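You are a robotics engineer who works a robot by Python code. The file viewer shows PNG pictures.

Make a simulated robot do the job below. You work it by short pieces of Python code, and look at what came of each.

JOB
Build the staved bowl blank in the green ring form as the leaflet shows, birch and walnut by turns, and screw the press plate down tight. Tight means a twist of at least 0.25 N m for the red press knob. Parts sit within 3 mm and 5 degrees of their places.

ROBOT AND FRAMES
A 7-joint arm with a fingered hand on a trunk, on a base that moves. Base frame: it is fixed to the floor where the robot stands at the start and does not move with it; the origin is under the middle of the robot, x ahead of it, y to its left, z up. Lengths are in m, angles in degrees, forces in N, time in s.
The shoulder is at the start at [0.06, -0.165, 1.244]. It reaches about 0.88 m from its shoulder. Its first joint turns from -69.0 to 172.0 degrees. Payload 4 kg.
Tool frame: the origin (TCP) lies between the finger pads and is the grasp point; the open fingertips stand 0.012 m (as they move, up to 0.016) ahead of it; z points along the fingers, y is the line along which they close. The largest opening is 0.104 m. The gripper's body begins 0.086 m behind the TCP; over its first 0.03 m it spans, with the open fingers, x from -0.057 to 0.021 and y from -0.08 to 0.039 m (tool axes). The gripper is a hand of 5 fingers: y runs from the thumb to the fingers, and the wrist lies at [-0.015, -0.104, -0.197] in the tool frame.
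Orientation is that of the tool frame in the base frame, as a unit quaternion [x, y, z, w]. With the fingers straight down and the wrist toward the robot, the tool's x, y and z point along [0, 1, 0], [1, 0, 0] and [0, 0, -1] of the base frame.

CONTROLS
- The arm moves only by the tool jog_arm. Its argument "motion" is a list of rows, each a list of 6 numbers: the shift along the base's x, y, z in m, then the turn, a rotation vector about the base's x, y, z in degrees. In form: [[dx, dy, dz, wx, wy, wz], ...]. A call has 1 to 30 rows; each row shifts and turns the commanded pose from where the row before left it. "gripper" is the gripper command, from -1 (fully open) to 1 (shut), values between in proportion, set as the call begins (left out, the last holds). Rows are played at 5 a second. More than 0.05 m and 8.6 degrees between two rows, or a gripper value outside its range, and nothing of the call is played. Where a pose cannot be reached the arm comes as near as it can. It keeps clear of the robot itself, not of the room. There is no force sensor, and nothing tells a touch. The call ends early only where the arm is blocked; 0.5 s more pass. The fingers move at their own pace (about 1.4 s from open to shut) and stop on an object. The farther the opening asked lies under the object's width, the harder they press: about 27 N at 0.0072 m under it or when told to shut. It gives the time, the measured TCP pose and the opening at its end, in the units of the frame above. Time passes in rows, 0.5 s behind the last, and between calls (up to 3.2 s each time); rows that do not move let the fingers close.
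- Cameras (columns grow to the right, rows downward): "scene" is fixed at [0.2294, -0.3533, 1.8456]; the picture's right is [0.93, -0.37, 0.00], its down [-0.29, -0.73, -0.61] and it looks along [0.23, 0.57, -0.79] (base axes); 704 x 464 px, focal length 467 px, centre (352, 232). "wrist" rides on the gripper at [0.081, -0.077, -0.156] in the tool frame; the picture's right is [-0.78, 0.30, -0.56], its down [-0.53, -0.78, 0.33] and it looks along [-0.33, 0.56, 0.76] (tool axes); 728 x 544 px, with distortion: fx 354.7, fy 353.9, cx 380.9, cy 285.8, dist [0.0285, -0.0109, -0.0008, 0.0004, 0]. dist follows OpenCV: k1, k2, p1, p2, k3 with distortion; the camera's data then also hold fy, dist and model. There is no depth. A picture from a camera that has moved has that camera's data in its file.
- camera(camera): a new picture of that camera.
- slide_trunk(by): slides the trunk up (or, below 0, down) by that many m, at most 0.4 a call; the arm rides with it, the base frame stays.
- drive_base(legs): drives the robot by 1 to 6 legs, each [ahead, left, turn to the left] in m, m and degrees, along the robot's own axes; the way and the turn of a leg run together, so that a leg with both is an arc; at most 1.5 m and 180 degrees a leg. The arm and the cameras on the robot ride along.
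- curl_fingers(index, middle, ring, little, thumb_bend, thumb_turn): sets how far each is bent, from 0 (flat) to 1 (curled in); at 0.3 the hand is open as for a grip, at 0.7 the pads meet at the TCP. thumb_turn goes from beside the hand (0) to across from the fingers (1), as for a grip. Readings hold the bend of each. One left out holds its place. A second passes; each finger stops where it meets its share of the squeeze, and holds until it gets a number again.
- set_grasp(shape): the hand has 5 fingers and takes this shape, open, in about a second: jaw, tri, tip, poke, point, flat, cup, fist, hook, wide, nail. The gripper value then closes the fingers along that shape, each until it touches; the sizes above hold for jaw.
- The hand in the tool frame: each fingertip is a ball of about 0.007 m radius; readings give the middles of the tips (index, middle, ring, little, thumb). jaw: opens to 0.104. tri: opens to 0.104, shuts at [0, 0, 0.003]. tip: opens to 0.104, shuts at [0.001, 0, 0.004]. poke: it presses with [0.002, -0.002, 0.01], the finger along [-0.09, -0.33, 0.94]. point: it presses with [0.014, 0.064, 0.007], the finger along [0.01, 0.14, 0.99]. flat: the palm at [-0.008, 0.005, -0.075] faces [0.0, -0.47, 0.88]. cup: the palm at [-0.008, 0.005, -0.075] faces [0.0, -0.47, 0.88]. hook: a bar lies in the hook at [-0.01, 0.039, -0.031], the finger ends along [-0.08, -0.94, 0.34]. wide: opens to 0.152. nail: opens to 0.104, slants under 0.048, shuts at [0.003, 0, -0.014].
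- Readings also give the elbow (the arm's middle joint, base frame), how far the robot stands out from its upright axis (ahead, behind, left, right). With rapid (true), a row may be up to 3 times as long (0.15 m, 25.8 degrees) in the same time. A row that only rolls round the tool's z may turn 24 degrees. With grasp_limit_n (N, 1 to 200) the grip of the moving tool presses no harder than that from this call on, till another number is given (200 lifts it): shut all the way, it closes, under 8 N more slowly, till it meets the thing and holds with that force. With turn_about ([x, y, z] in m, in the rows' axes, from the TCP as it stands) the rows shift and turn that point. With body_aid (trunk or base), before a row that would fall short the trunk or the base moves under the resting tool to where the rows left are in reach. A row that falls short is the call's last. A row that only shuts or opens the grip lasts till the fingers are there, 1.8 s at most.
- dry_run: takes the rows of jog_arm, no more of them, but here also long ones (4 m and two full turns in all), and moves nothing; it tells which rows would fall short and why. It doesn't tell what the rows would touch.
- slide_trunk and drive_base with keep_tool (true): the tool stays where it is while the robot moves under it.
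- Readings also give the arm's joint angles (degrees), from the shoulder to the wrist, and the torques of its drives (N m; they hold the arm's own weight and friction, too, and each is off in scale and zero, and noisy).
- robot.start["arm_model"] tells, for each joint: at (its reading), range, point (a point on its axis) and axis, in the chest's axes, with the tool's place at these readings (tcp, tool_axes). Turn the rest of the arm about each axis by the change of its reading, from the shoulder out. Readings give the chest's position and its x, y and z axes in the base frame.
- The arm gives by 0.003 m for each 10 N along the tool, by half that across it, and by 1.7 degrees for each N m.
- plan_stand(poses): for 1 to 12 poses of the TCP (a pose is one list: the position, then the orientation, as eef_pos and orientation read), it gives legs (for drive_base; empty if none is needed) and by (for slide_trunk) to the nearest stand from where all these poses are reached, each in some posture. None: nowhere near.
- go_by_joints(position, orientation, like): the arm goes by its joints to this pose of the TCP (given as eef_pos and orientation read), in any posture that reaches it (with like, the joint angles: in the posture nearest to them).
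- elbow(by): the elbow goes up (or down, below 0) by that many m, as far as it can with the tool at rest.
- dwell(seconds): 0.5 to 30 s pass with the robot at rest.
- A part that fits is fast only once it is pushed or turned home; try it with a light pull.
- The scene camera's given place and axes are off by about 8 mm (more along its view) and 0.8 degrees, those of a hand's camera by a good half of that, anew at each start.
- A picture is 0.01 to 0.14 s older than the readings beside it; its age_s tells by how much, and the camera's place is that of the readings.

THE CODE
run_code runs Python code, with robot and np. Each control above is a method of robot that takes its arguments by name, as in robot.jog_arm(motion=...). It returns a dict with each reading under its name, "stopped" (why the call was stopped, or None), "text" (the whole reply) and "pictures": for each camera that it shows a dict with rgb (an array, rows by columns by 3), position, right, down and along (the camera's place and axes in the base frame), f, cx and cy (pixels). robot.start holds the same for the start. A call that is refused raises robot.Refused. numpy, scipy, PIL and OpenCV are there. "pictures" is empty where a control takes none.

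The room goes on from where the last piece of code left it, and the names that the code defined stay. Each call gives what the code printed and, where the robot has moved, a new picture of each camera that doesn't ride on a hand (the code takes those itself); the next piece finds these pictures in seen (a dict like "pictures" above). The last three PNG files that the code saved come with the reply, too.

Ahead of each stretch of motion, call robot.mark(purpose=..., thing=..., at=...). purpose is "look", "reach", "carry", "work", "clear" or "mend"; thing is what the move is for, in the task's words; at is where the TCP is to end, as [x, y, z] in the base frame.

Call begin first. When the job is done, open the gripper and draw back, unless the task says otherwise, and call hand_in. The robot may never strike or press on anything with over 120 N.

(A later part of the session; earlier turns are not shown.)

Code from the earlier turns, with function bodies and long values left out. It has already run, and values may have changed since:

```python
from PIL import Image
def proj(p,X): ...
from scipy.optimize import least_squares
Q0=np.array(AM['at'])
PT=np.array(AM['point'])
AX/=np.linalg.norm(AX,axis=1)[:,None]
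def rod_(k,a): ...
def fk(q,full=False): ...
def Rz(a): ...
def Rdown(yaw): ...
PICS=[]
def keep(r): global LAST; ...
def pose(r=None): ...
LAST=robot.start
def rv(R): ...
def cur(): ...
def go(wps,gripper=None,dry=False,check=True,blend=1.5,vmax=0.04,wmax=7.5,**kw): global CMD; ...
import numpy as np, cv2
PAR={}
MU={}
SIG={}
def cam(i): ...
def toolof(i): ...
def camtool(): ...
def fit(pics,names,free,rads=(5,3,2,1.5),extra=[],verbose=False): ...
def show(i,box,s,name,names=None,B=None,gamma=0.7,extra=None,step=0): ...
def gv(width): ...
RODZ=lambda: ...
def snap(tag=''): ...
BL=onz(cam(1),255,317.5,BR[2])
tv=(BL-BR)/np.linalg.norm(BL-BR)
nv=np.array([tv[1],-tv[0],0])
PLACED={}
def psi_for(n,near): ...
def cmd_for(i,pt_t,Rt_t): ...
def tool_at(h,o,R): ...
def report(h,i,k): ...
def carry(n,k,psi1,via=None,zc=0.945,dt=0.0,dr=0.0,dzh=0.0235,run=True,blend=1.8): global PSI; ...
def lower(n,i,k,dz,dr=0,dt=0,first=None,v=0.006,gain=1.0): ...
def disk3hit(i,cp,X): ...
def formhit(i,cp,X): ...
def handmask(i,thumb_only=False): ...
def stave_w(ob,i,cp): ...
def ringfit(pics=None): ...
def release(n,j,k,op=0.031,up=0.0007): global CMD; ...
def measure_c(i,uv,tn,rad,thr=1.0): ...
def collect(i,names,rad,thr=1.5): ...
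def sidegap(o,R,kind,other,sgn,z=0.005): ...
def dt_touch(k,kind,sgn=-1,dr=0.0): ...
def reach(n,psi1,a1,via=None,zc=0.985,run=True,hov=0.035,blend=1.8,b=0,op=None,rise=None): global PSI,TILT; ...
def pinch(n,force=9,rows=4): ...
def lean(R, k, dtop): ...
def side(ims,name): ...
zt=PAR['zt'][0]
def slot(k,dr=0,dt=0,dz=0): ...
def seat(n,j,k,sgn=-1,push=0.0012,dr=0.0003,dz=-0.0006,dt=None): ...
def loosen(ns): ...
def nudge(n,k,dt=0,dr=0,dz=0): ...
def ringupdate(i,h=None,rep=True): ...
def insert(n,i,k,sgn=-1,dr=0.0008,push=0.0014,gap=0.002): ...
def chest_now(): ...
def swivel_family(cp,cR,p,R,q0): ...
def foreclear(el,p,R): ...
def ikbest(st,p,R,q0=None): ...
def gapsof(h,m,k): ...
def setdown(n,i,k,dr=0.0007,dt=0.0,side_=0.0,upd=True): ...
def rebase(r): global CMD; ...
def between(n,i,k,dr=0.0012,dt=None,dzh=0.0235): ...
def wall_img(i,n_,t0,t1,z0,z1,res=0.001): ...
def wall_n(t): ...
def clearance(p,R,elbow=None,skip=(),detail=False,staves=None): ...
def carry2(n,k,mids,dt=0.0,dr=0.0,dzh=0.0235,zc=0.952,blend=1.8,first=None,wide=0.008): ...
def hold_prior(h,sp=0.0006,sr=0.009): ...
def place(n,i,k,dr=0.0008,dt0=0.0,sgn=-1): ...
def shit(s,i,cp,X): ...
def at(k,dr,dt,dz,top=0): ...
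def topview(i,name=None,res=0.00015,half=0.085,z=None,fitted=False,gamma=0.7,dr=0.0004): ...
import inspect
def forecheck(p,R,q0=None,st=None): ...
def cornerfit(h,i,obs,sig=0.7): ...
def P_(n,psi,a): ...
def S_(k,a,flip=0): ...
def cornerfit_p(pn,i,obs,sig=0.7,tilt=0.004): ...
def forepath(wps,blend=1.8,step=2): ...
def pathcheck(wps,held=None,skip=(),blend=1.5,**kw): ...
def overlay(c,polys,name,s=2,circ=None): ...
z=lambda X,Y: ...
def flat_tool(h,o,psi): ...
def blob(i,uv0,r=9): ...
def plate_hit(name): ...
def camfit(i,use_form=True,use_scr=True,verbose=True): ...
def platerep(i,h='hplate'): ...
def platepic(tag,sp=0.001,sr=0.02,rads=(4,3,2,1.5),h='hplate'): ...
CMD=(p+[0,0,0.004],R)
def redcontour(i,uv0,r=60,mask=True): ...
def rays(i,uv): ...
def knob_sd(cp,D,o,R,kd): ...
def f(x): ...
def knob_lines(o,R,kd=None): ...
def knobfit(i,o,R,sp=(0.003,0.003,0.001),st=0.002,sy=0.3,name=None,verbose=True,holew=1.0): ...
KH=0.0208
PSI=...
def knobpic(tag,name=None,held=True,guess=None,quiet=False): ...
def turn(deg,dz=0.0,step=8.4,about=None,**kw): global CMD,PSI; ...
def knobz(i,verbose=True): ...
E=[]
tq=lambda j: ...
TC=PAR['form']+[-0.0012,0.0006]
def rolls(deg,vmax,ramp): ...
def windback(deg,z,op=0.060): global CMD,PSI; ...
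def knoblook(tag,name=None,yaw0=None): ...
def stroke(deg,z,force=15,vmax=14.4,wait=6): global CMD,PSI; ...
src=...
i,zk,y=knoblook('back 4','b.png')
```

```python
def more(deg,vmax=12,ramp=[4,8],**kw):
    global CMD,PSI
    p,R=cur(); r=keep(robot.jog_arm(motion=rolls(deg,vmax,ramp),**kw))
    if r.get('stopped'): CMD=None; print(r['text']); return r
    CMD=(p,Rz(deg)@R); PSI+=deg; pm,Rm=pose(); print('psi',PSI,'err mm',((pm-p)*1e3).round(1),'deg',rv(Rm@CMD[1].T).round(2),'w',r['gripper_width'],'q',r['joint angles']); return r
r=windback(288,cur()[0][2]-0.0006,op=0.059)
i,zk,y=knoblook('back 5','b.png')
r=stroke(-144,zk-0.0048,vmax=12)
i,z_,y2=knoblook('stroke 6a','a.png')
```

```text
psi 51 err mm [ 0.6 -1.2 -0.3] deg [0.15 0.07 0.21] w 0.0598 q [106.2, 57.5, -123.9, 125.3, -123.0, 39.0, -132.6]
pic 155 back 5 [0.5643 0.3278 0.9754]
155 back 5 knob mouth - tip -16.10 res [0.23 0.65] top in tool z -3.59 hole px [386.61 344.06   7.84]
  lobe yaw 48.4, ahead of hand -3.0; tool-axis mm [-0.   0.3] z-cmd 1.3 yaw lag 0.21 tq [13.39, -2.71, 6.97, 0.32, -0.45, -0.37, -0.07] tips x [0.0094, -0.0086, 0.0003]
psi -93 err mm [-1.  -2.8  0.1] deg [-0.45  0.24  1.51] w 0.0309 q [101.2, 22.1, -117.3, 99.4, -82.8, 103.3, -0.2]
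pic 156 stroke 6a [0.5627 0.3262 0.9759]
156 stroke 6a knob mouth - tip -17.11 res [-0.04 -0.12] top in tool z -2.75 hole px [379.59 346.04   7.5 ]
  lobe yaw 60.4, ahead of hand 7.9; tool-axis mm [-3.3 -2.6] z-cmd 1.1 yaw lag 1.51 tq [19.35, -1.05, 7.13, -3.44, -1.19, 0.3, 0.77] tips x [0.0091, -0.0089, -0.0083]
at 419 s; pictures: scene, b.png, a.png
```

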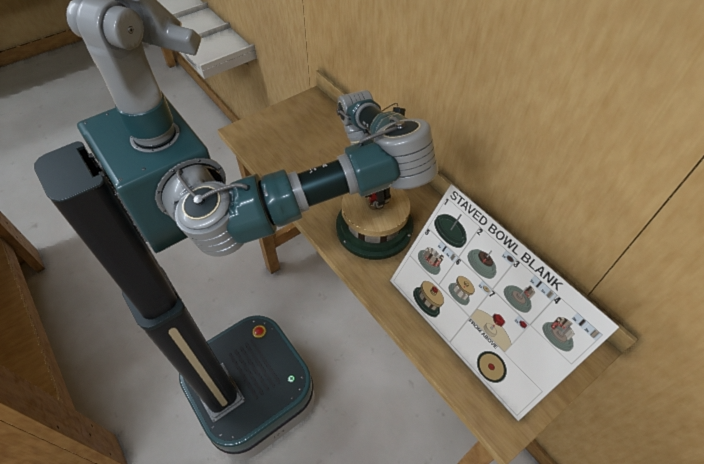

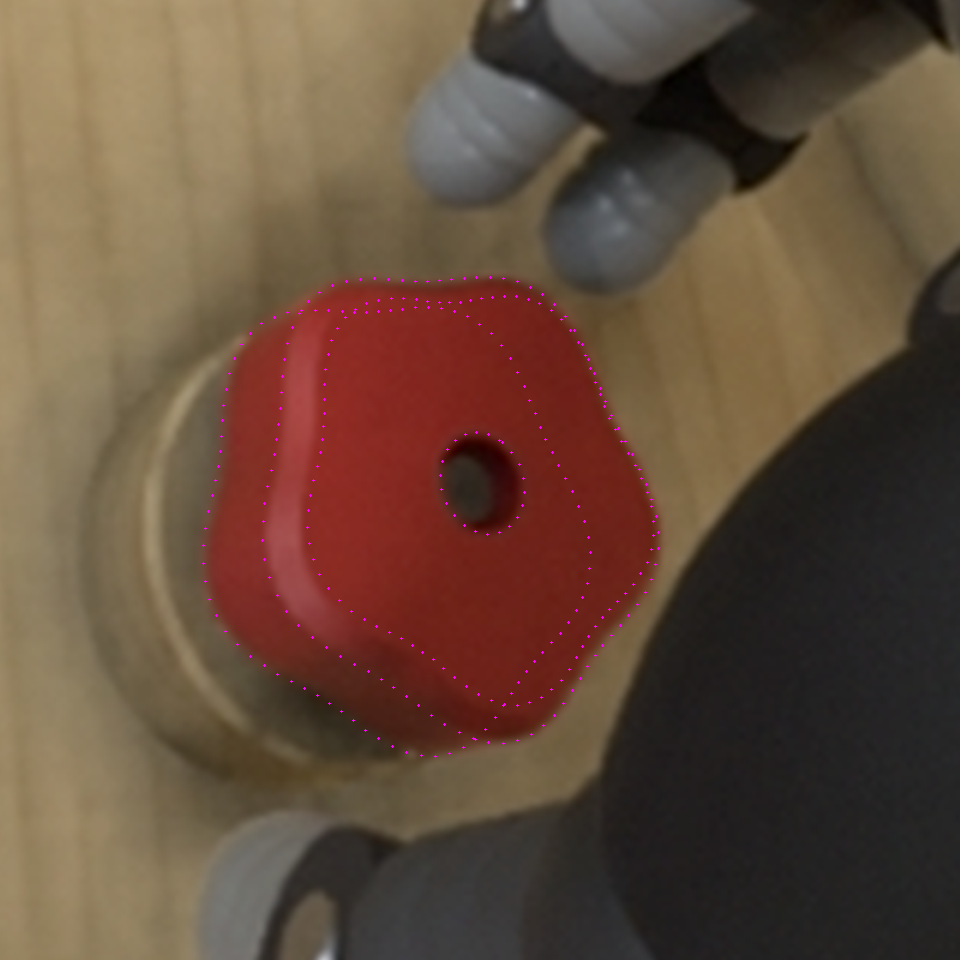

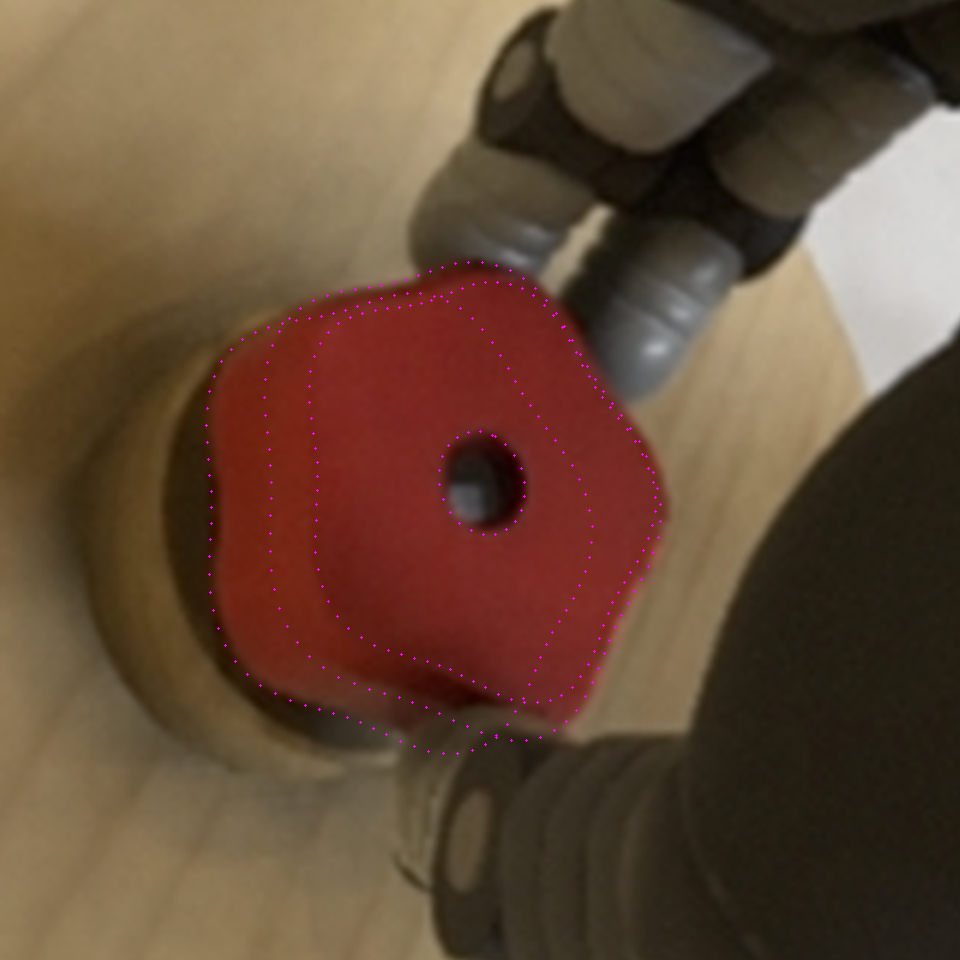

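```python
def linkframes(q):
    R=np.eye(3);t=np.zeros(3);out=[];P=[];A=[]
    for k in range(7):
        P.append(R@PT[k]+t);A.append(R@AX[k]); Ri=rod_(AX[k],np.radians(q[k]-Q0[k])); t=t+R@(PT[k]-Ri@PT[k]); R=R@Ri; out.append(R.copy())
    return np.array(P),np.array(A),out
def greg(q,j):
    P,A,Rs=linkframes(q); g=np.array([0,0,1.]); return np.r_[1,np.concatenate([np.cross(g,A[j])@Rs[k] for k in range(j,7)])]
free=[j for j in range(3,156) if not any(s in PICS[j]['tag'] for s in ('down','plate','nudged','turn','pull','stroke','pinch','seat'))]
Q=np.array([PICS[j]['rd']['joint angles'] for j in free]); T=np.array([PICS[j]['rd']['joint torques'] for j in free]); GM=[]; GS=[]
for j in range(7):
    X=np.array([greg(q,j) for q in Q]); w_=np.linalg.solve(X.T@X+1e-3*np.eye(X.shape[1]),X.T@T[:,j]); GM.append(w_); GS.append((X@w_-T[:,j]).std())
GS=np.array(GS); print(len(free),GS.round(2))
def twist(rd,verbose=True):
    q=np.array(rd['joint angles']); d=np.array(rd['joint torques'])-np.array([greg(q,j)@GM[j] for j in range(7)])
    cp,cR=np.array(rd['chest position']),np.array(rd['chest axes']).T; x,Rr,P,A=fk(q,True); P=P@cR.T+cp; A=A@cR.T; x=cR@x+cp
    c=x+np.r_[PAR['form']-np.array(rd['eef_pos'])[:2],0]; Jt=np.c_[np.cross(A,c-P),A]
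    pr=np.array([40,40,40,0.4,0.4,5.]); M=np.vstack([Jt/GS[:,None],np.diag(1/pr)]); C=np.linalg.inv(M.T@M); w_=C@M.T@np.r_[d/GS,np.zeros(6)]
    if verbose: print('force on knob',w_[:3].round(1),'moment',w_[3:].round(2),'twist sd %.2f'%np.sqrt(C[5,5]),'dtq',d.round(2))
    return w_
for j in (142,143,146,148,150,152,154,155,156): print(j,PICS[j]['tag'],end=': '); twist(PICS[j]['rd'])
print(LAST['fingertips'],LAST['bend'])
pt,Rt=toolof(156); print('yaw lag by picture',rv(Rt@cur()[1].T))
Image.fromarray((255*(PICS[156]['rgb'][270:430,300:460]/255.)**0.5).astype(np.uint8)).resize((1120,1120),Image.BICUBIC).save('a.png')
```

```text
98 [0.4  0.34 0.23 0.2  0.07 0.07 0.04]
142 knob down 3: force on knob [ 2.   0.4 -5.6] moment [-0.07  0.2   0.11] twist sd 0.10 dtq [-2.33  0.11 -1.7  -1.05  0.12  0.44 -0.11]
143 turn 144: force on knob [-5.7 -1.4 -0.9] moment [-0.06  0.01  0.04] twist sd 0.08 dtq [-1.45 -0.54 -1.17  1.38  1.2   0.28 -0.21]
146 light pull 2: force on knob [-1.1  1.6 12. ] moment [-0.13 -0.09 -0.13] twist sd 0.12 dtq [ 4.97 -0.8   4.35  1.02  1.29 -0.63  0.22]
148 stroke 2: force on knob [ 3.4 -1.  -1.5] moment [0.13 0.24 0.13] twist sd 0.12 dtq [-0.75  0.84 -0.01 -1.4  -0.48 -0.21 -0.14]
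150 stroke 3: force on knob [-0.7 -1.9  1.8] moment [-0.02  0.13  0.04] twist sd 0.13 dtq [-0.29  0.57  0.21  0.12  0.12  0.48  0.09]
152 stroke 4: force on knob [-1.8 -4.   2.2] moment [ 0.24 -0.29 -0.17] twist sd 0.12 dtq [ 0.45  1.39 -0.15  0.16 -0.06  0.44  0.02]
154 stroke 5: force on knob [-1.4 -1.3  1.5] moment [-0.06 -0.12 -0.09] twist sd 0.12 dtq [ 0.48  0.29 -0.08  0.32  0.09  0.32  0.11]
155 back 5: force on knob [ 0.2 -0.  -0.3] moment [ 0.08 -0.02  0.04] twist sd 0.12 dtq [ 0.07  0.03 -0.06 -0.07 -0.04 -0.05 -0.02]
156 stroke 6a: force on knob [ 6.8  4.6 -0.9] moment [-0.37  0.07 -0.87] twist sd 0.08 dtq [ 1.54  0.13  0.8  -2.81 -1.09 -0.66  0.82]
[[0.0091, 0.0226, 0.0038], [-0.0089, 0.0223, 0.0042], [-0.0252, -0.004, -0.0654], [-0.0369, -0.0053, -0.0699], [-0.0083, -0.0247, 0.0021]] [0.58, 0.59, 1.0, 1.0, 0.58, 1.0]
yaw lag by picture [-0.37626848  0.2664711   1.49998095]
at 419 s; pictures: a.png
```

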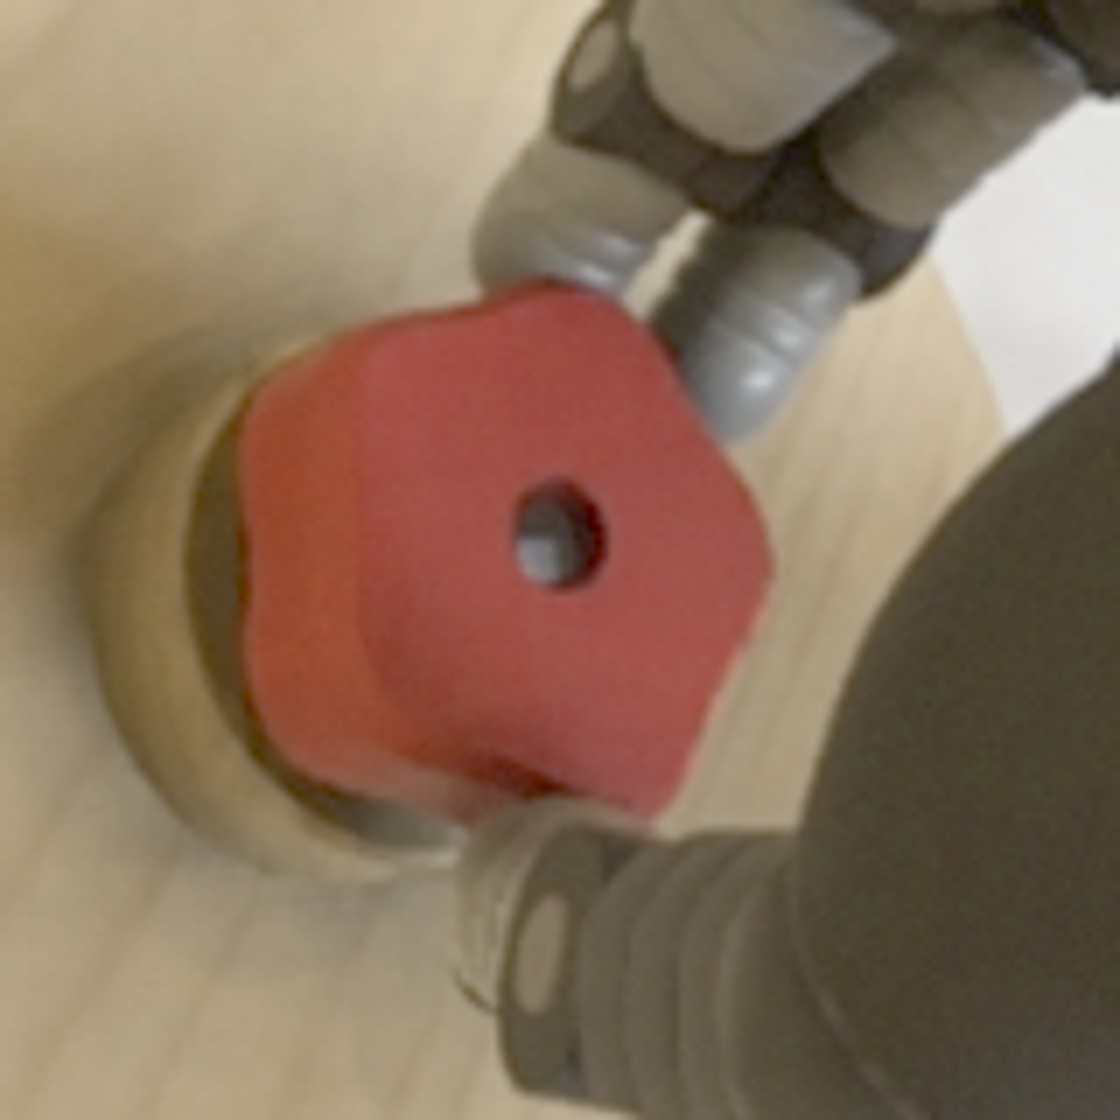

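```python
def platetop(i,res=0.0003,half=0.095):
    n_=int(2*half/res); U,V=np.meshgrid(half-np.arange(n_)*res,half-np.arange(n_)*res)
    X=np.r_[PAR['form'],zt+PAR['plate2'][2]+PAR['pd'][1]]+V[...,None]*nv+U[...,None]*tv; c=cam(i); uv=proj(c,X.reshape(-1,3)).reshape(n_,n_,2).astype(np.float32)
    a=cv2.remap(c['rgb'],uv[...,0],uv[...,1],cv2.INTER_CUBIC).astype(np.float32).mean(2); hp=(cv2.GaussianBlur(a,(0,0),1.5)/(cv2.GaussianBlur(a,(0,0),10)+3)-1)
    return np.clip(128+hp*2000,0,255).astype(np.uint8)
Image.fromarray(np.hstack([platetop(143),platetop(156)])).save('a.png')
sv=PAR['plate2'].copy()
for j in (134,143,147,154,155,156):
    svc=PAR['c%d'%j].copy(); camfit(j,verbose=False); MU['plate2']=sv.copy(); PAR['plate2']=sv.copy(); fit([j],['plate2'],['plate2'],rads=(3,2,1.5)); print(j,end=' '); platerep(j,'plate2'); PAR['c%d'%j]=svc
PAR['plate2']=sv
p,R=cur()
for ps,(a,b) in ((-93,(0.52,0.40)),(-70,(0.50,0.38)),(-50,(0.47,0.36))):
    q=np.r_[(a*nv+b*tv)[:2],1.03]; wps=[(p+[0,0,0.02],R,0.015),(p+[0,0,0.05],R,0.03),(q,Rdown(ps))]; print(ps,pathcheck(wps,blend=1.8))
    c=camtool(); uv=proj(c,(np.array([np.r_[PAR['form'],zt+0.05],np.r_[PAR['form'],RODZ()]])-q)@Rdown(ps)); print(uv.round(0))
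```

```text
134 hole mouth - rod axis mm [-0.2  -0.19] rim bottom over rod tip -52.2, over stave tops -4.2 tilt deg [0.25 0.17]
143 hole mouth - rod axis mm [-0.01 -0.02] rim bottom over rod tip -52.0, over stave tops -4.1 tilt deg [-0.23  0.15]
147 hole mouth - rod axis mm [-0.21 -0.55] rim bottom over rod tip -50.7, over stave tops -2.7 tilt deg [-0.17  0.05]
154 hole mouth - rod axis mm [-0.1  -0.97] rim bottom over rod tip -52.0, over stave tops -4.0 tilt deg [ 0.44 -0.  ]
155 hole mouth - rod axis mm [-0.31 -0.51] rim bottom over rod tip -52.0, over stave tops -4.0 tilt deg [-0.08  0.1 ]
156 hole mouth - rod axis mm [-0.11 -0.19] rim bottom over rod tip -51.9, over stave tops -3.9 tilt deg [-0.14 -0.1 ]
path 11 rows; reach True  {'rod': (np.float64(11.1), 0)}
forearm-leaflet 154 mm
-93 (np.True_, np.float64(0.011068479594038623))
[[216. 120.]
 [238.  44.]]
path 11 rows; reach True  {'rod': (np.float64(11.1), 0)}
forearm-leaflet 154 mm
-70 (np.True_, np.float64(0.011068479594038623))
[[290. 144.]
 [324.  84.]]
path 11 rows; reach True  {'rod': (np.float64(11.1), 0)}
forearm-leaflet 154 mm
-50 (np.True_, np.float64(0.011068479594038623))
[[332. 162.]
 [372. 109.]]
at 419 s; pictures: scene, a.png
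```

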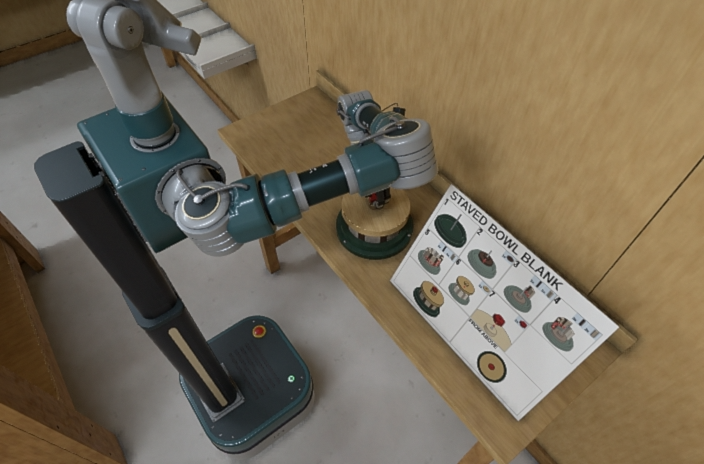

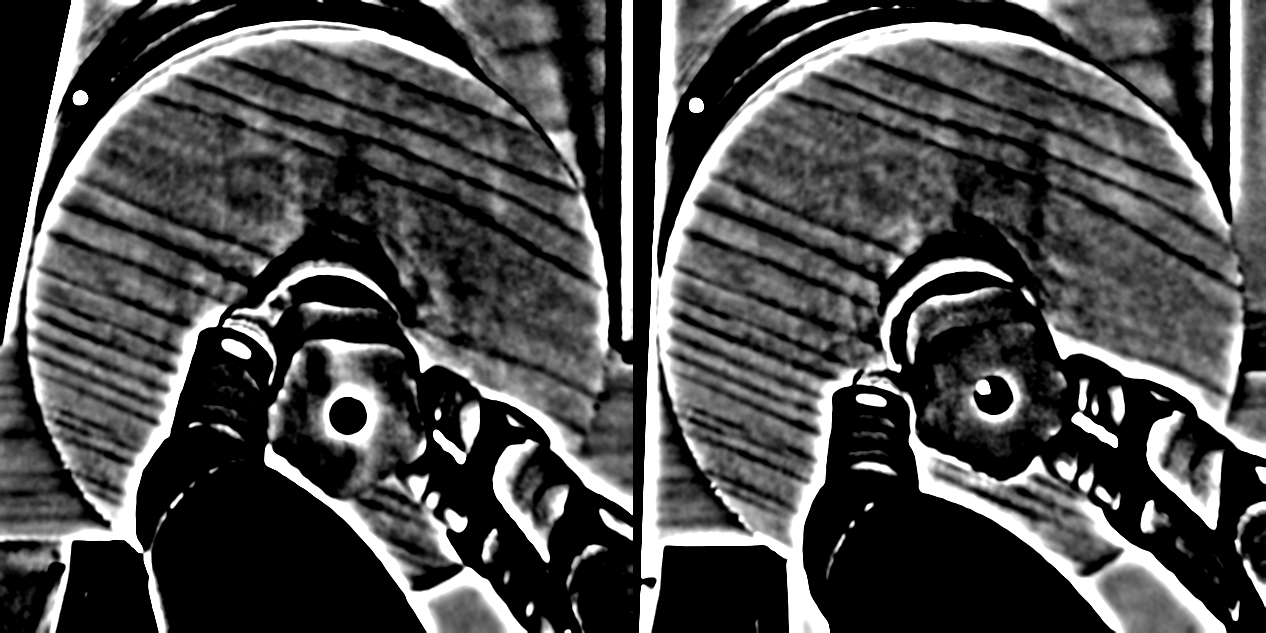

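```python
p,R=cur(); robot.mark(purpose='clear',thing='red press knob',at=p.tolist())
r=keep(robot.jog_arm(motion=[[0,0,0,0,0,0]]*2,gripper=gv(0.075),grasp_limit_n=200)); print(r['gripper_width'])
i,z_,y=knoblook('knob let go','a.png',yaw0=60-144); twist(LAST)
```

```text
0.075
pic 157 knob let go [0.5648 0.3273 0.9765]
157 knob let go knob mouth - tip -18.80 res [0.06 0.17] top in tool z -1.17 hole px [384.07 346.05   7.41]
  lobe yaw 60.3, ahead of hand 8.8; tool-axis mm [ 0.2 -0.6] z-cmd 0.9 yaw lag 0.36 tq [17.87, -0.68, 6.43, -0.53, -0.07, 0.98, -0.08] tips x [0.0088, -0.0096, -0.0003]
force on knob [-0.3 -1.1  0.6] moment [ 0.25 -0.01  0.05] twist sd 0.08 dtq [ 0.03  0.51  0.08  0.11  0.03  0.03 -0.03]
at 421 s; pictures: scene, a.png
```

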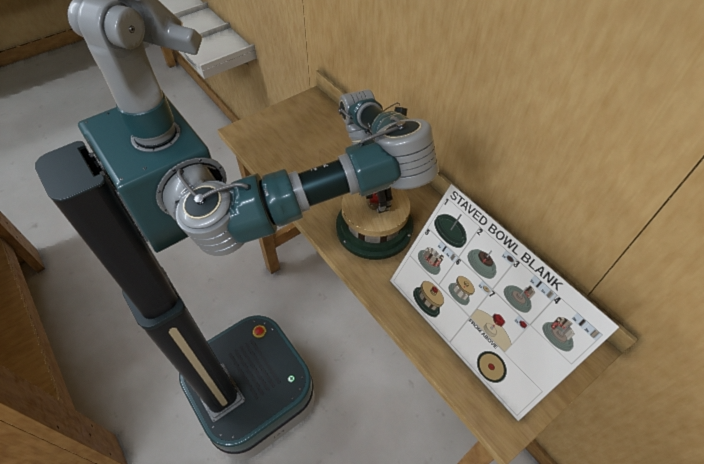

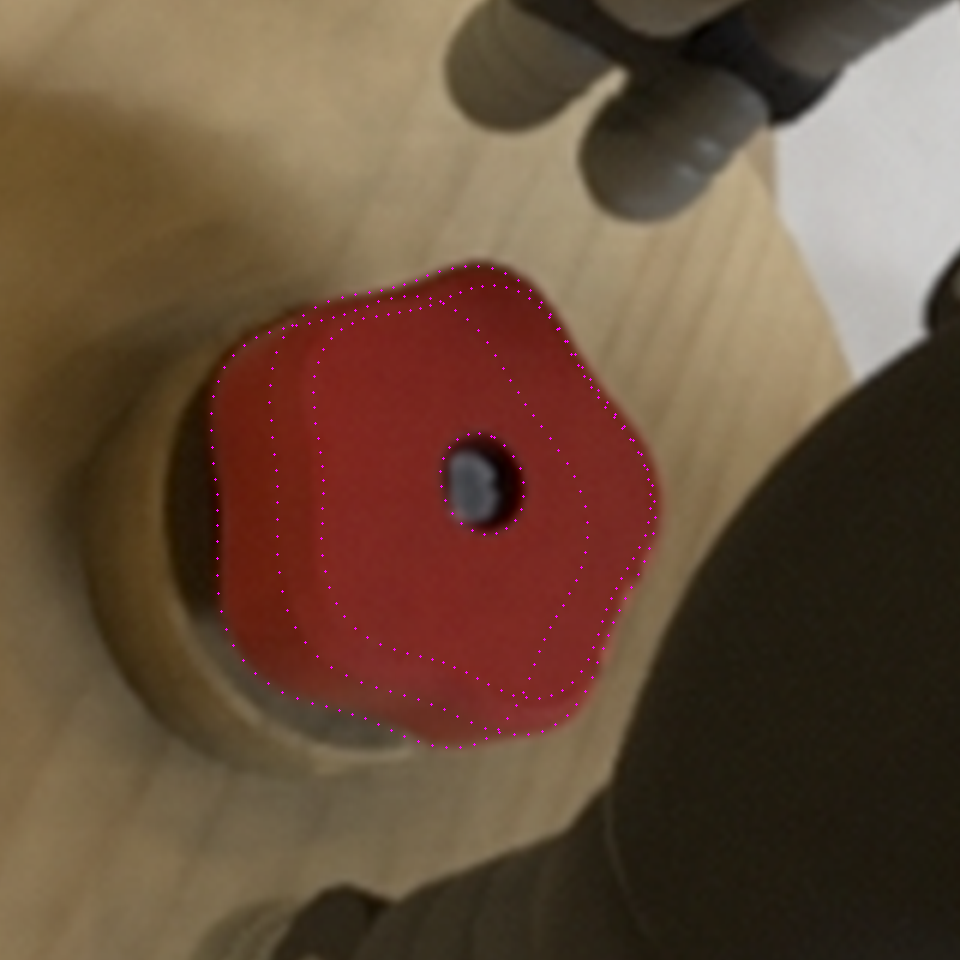

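```python
p,R=cur(); q=np.r_[(0.51*nv+0.40*tv)[:2],1.03]; wps=[(p+[0,0,0.02],R,0.015),(p+[0,0,0.055],R,0.03),(q,R)]
robot.mark(purpose='clear',thing='staved bowl blank',at=q.tolist())
r=go(wps,check=True,blend=1.8,gripper=-1.0)
w=snap('final'); i=len(PICS)-1; cam(i); SIG['c%d'%i][:3]=0.0015
sd,B=fit([i],['plate2','form'],['c%d'%i],rads=(5,3,2,1.5),verbose=True)
u,v=proj(cam(i),np.r_[PAR['form'],zt+0.07][None])[0].astype(int); box=(max(u-135,0),max(v-125,0),u+135,v+135)
Image.fromarray((255*(PICS[i]['rgb'][box[1]:box[3],box[0]:box[2]]/255.)**0.7).astype(np.uint8)).resize(((box[2]-box[0])*5,(box[3]-box[1])*5),Image.LANCZOS).save('a.png')
show(i,box,5,'b.png',names=[PLACED[k] for k in range(1,8)])
sc=robot.camera(camera='scene')['pictures']['scene']['rgb']; Image.fromarray((255*(sc[165:275,320:430]/255.)**0.75).astype(np.uint8)).resize((990,990),Image.LANCZOS).save('c.png')
```

```text
rows 11 at [0.3951 0.5143 1.0294] err mm [ 3.3 -2.  -0.6] deg [0.01 0.23 0.36] w 0.0981 q [96.8, -8.7, -99.1, 90.5, -66.9, 113.2, 27.7]
pic 158 final [0.3951 0.5143 1.0294]
158 plate2 95 / 115 med 0.70 | 158 form 109 / 144 med 0.33 |
at 424 s; pictures: scene, a.png, b.png, c.png
```

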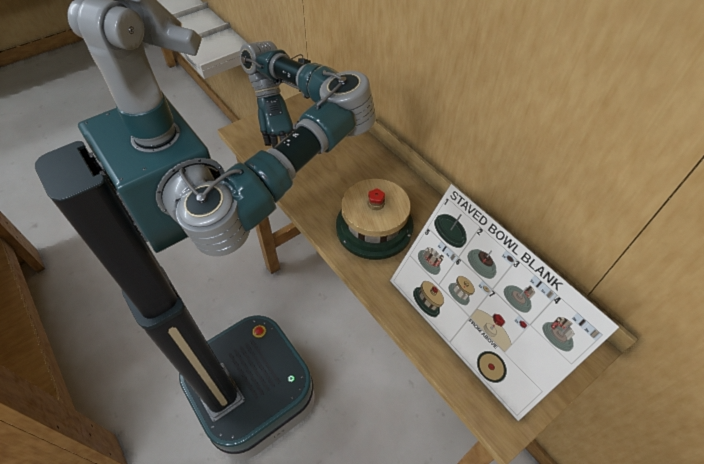

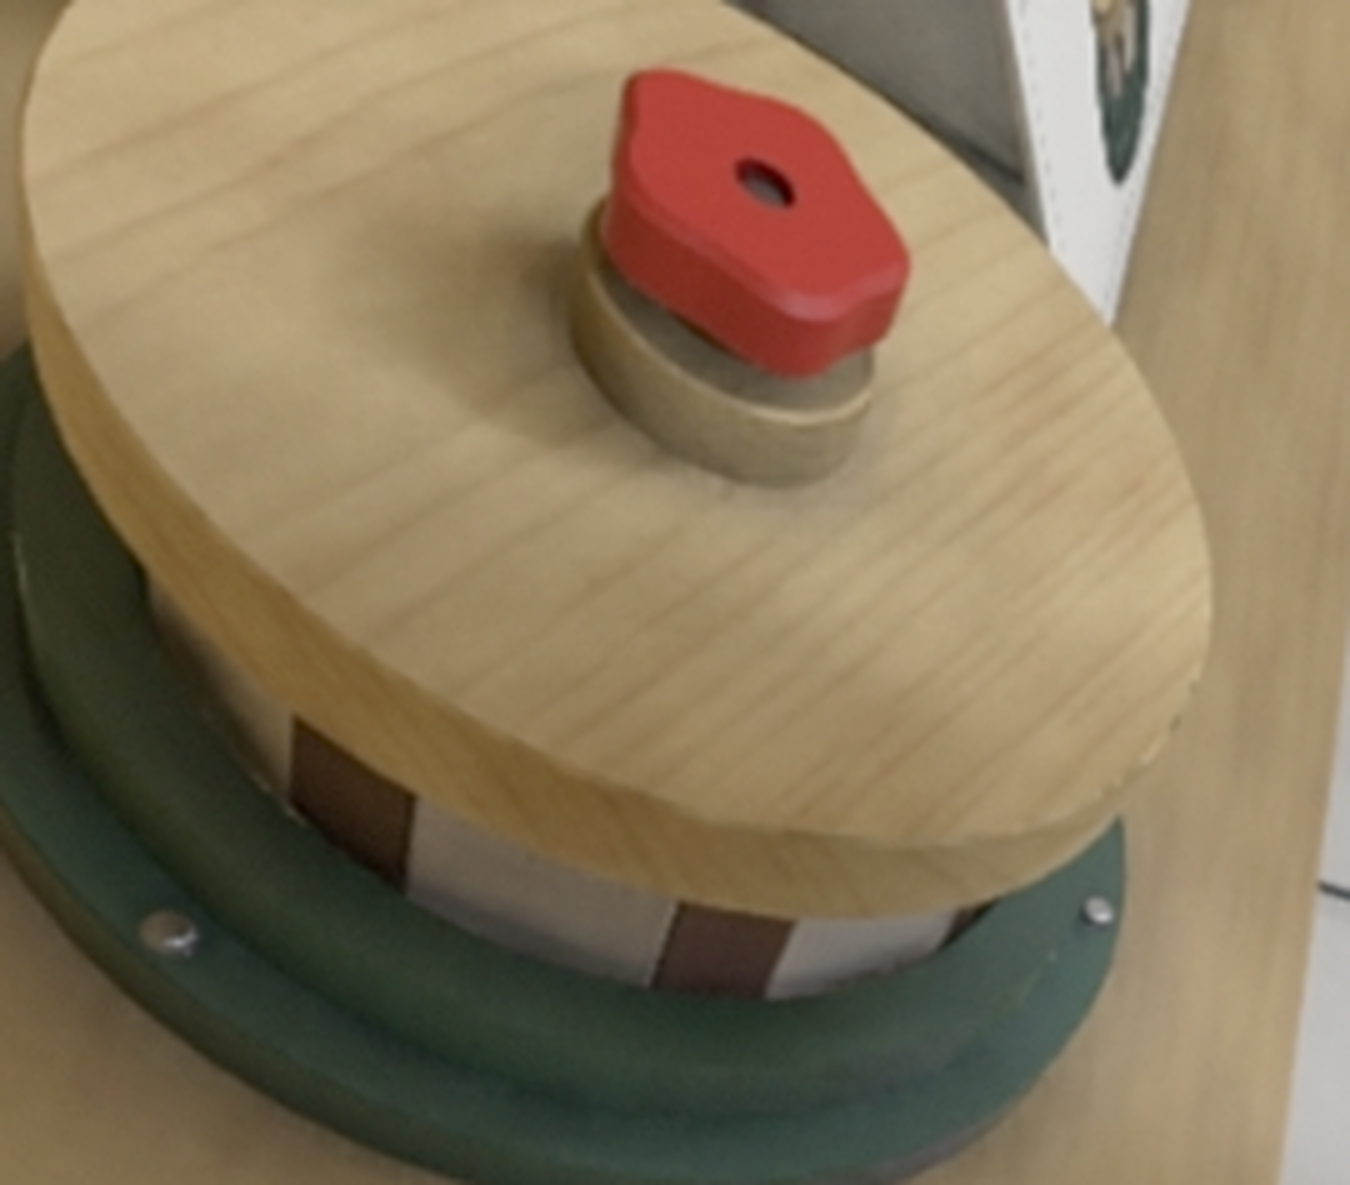

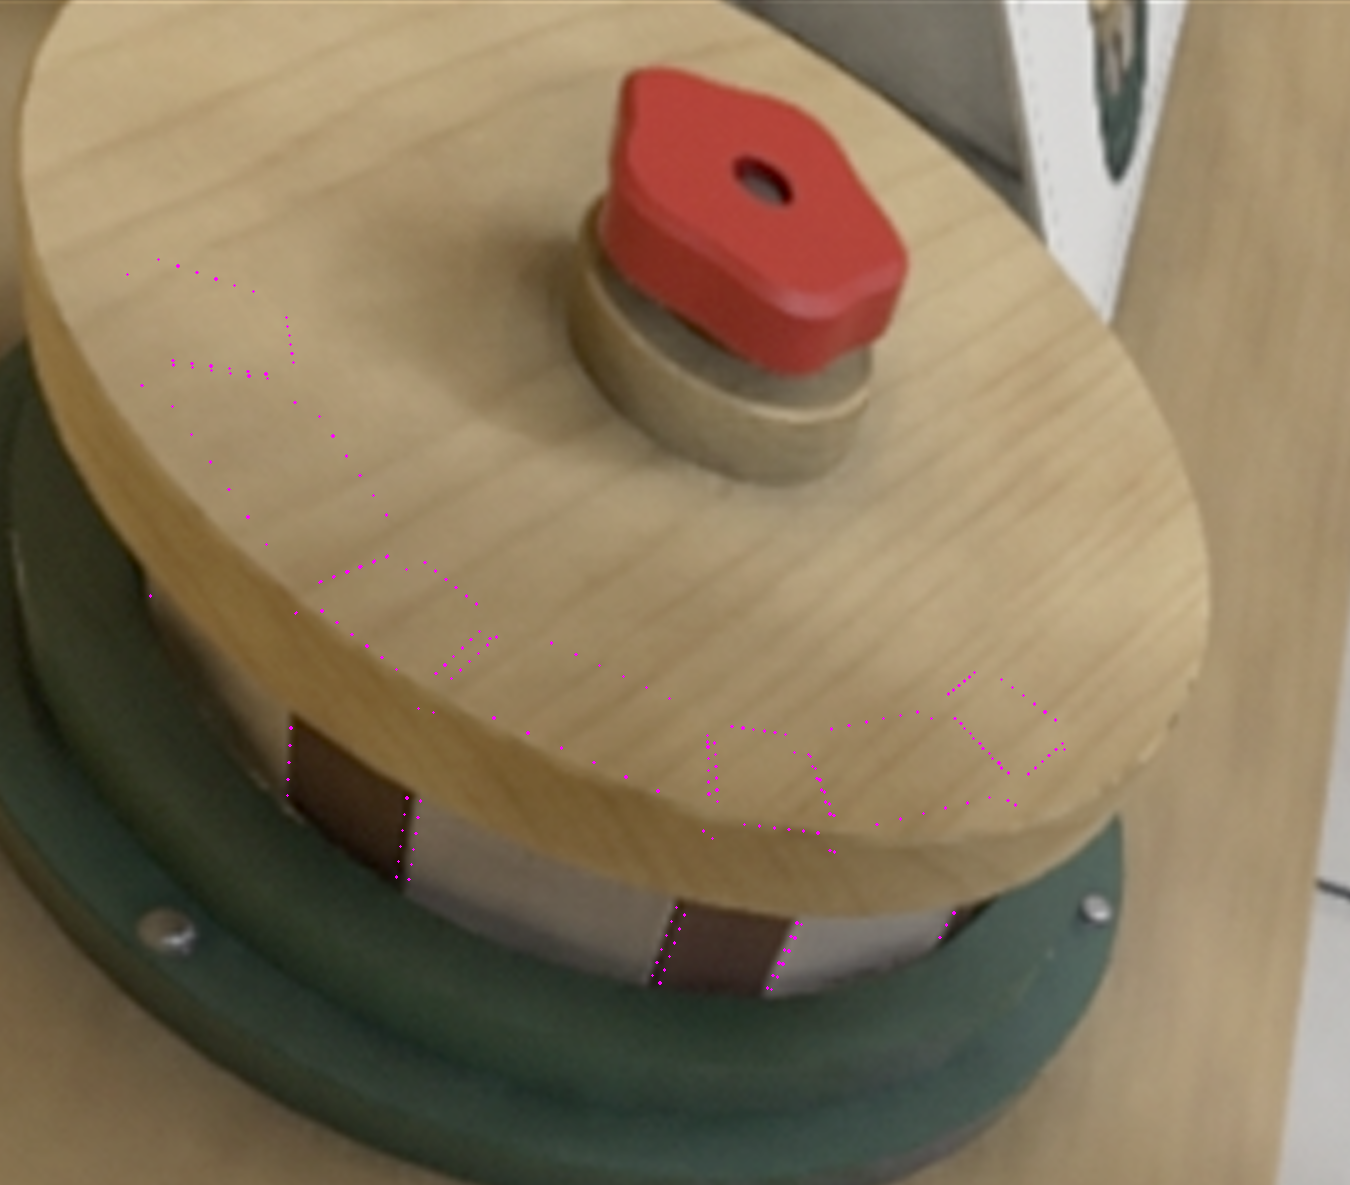

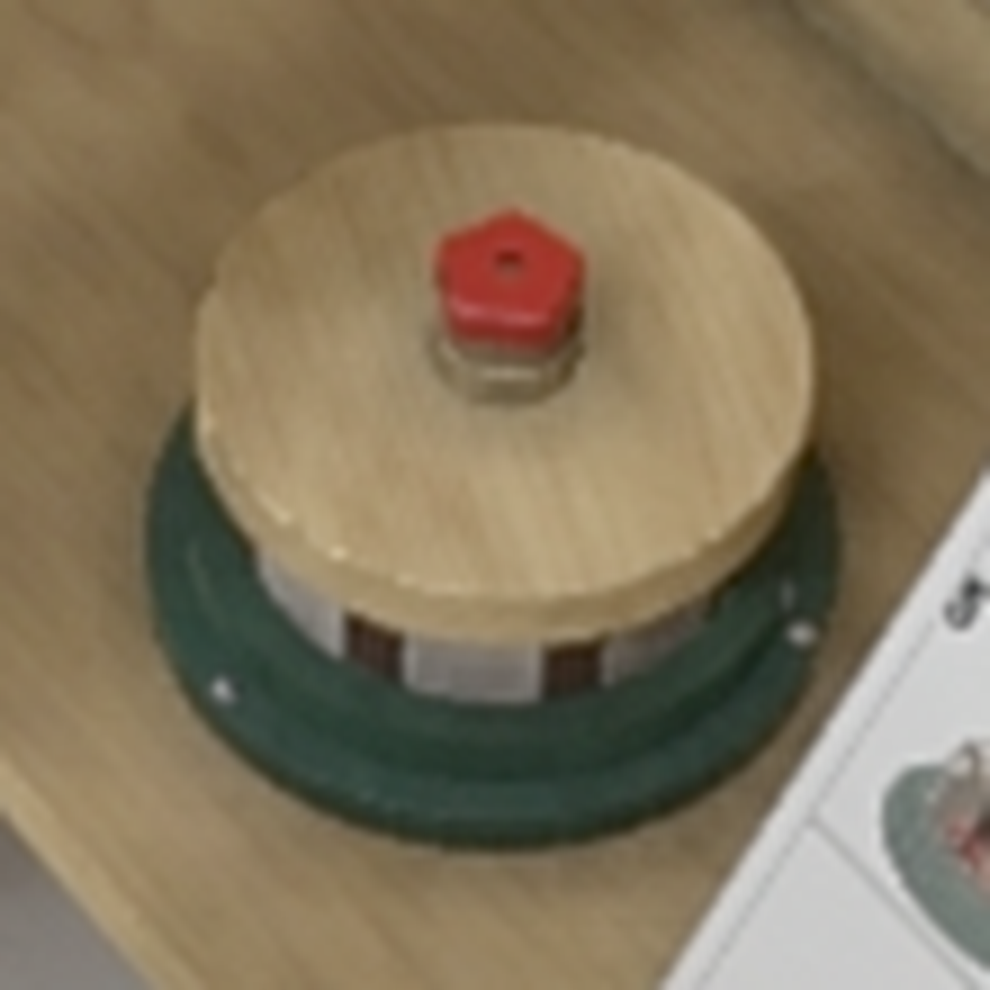

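```python
MU['plate2']=PAR['plate2'].copy(); SIG['plate2'][:]=[0.0005,0.0005,0.002,0.01,0.01]
fit([157,158],['plate2','form'],['plate2','c157','c158'],rads=(3,2,1.5),verbose=True)
h157=redcontour(157,(384,346),r=75)[1]; h158=np.array([box[0]+763/5,box[1]+181/5])
s=least_squares(lambda x:np.r_[proj(cam(157),x[None])[0]-h157[:2],proj(cam(158),x[None])[0]-h158],np.r_[PAR['form'],RODZ()],x_scale=0.001)
bt=zt+PAR['plate2'][2]+PAR['pd'][3]
print('knob off axis mm',((s.x[:2]-PAR['form'])*1e3).round(1),'knob top over boss top %.1f mm (knob height %.1f)'%((s.x[2]-bt)*1e3,KH*1e3),s.fun.round(1)); platerep(158,'plate2')
overlay(cam(86),E if False else [BL-0.421*s_*tv for s_ in [np.linspace(0,1,80)[:,None]]],'tmp.jpg')
a=robot.start['pictures']['scene']['rgb'] if 'pictures' in robot.start else None
Image.fromarray(np.hstack([a[170:440,370:660],sc[170:440,370:660]])).resize((1450,675),Image.LANCZOS).save('a.png')
```

```text
157 plate2 84 / 104 med 0.23 | 157 form 48 / 50 med 0.32 | 158 plate2 94 / 113 med 0.33 | 158 form 110 / 142 med 0.27 | 
knob off axis mm [-0.2 -0.2] knob top over boss top 21.0 mm (knob height 20.8) [ 0.  -0.  -0.1  0. ]
hole mouth - rod axis mm [-0.76 -0.87] rim bottom over rod tip -51.7, over stave tops -3.8 tilt deg [-0.51 -0.57]
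at 424 s; pictures: a.png
```

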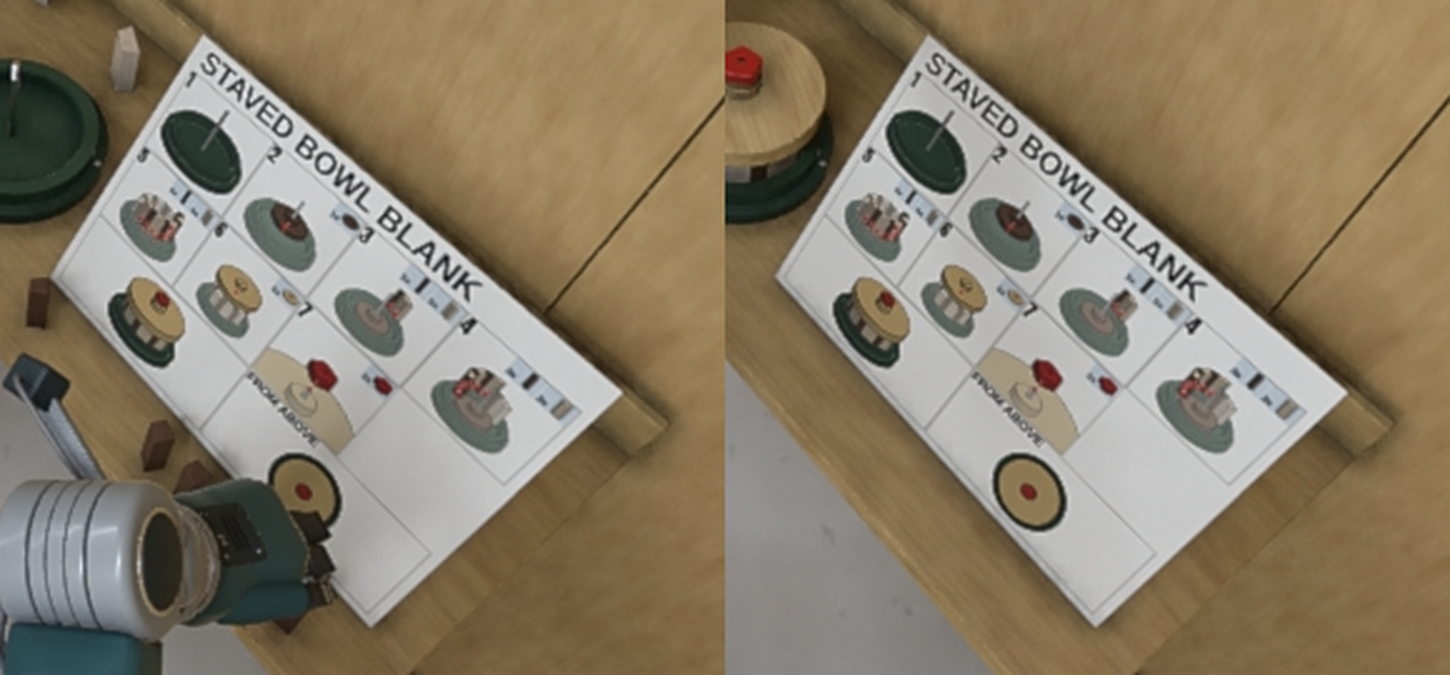

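Request:
hand_in()

```text
Handed in.
```

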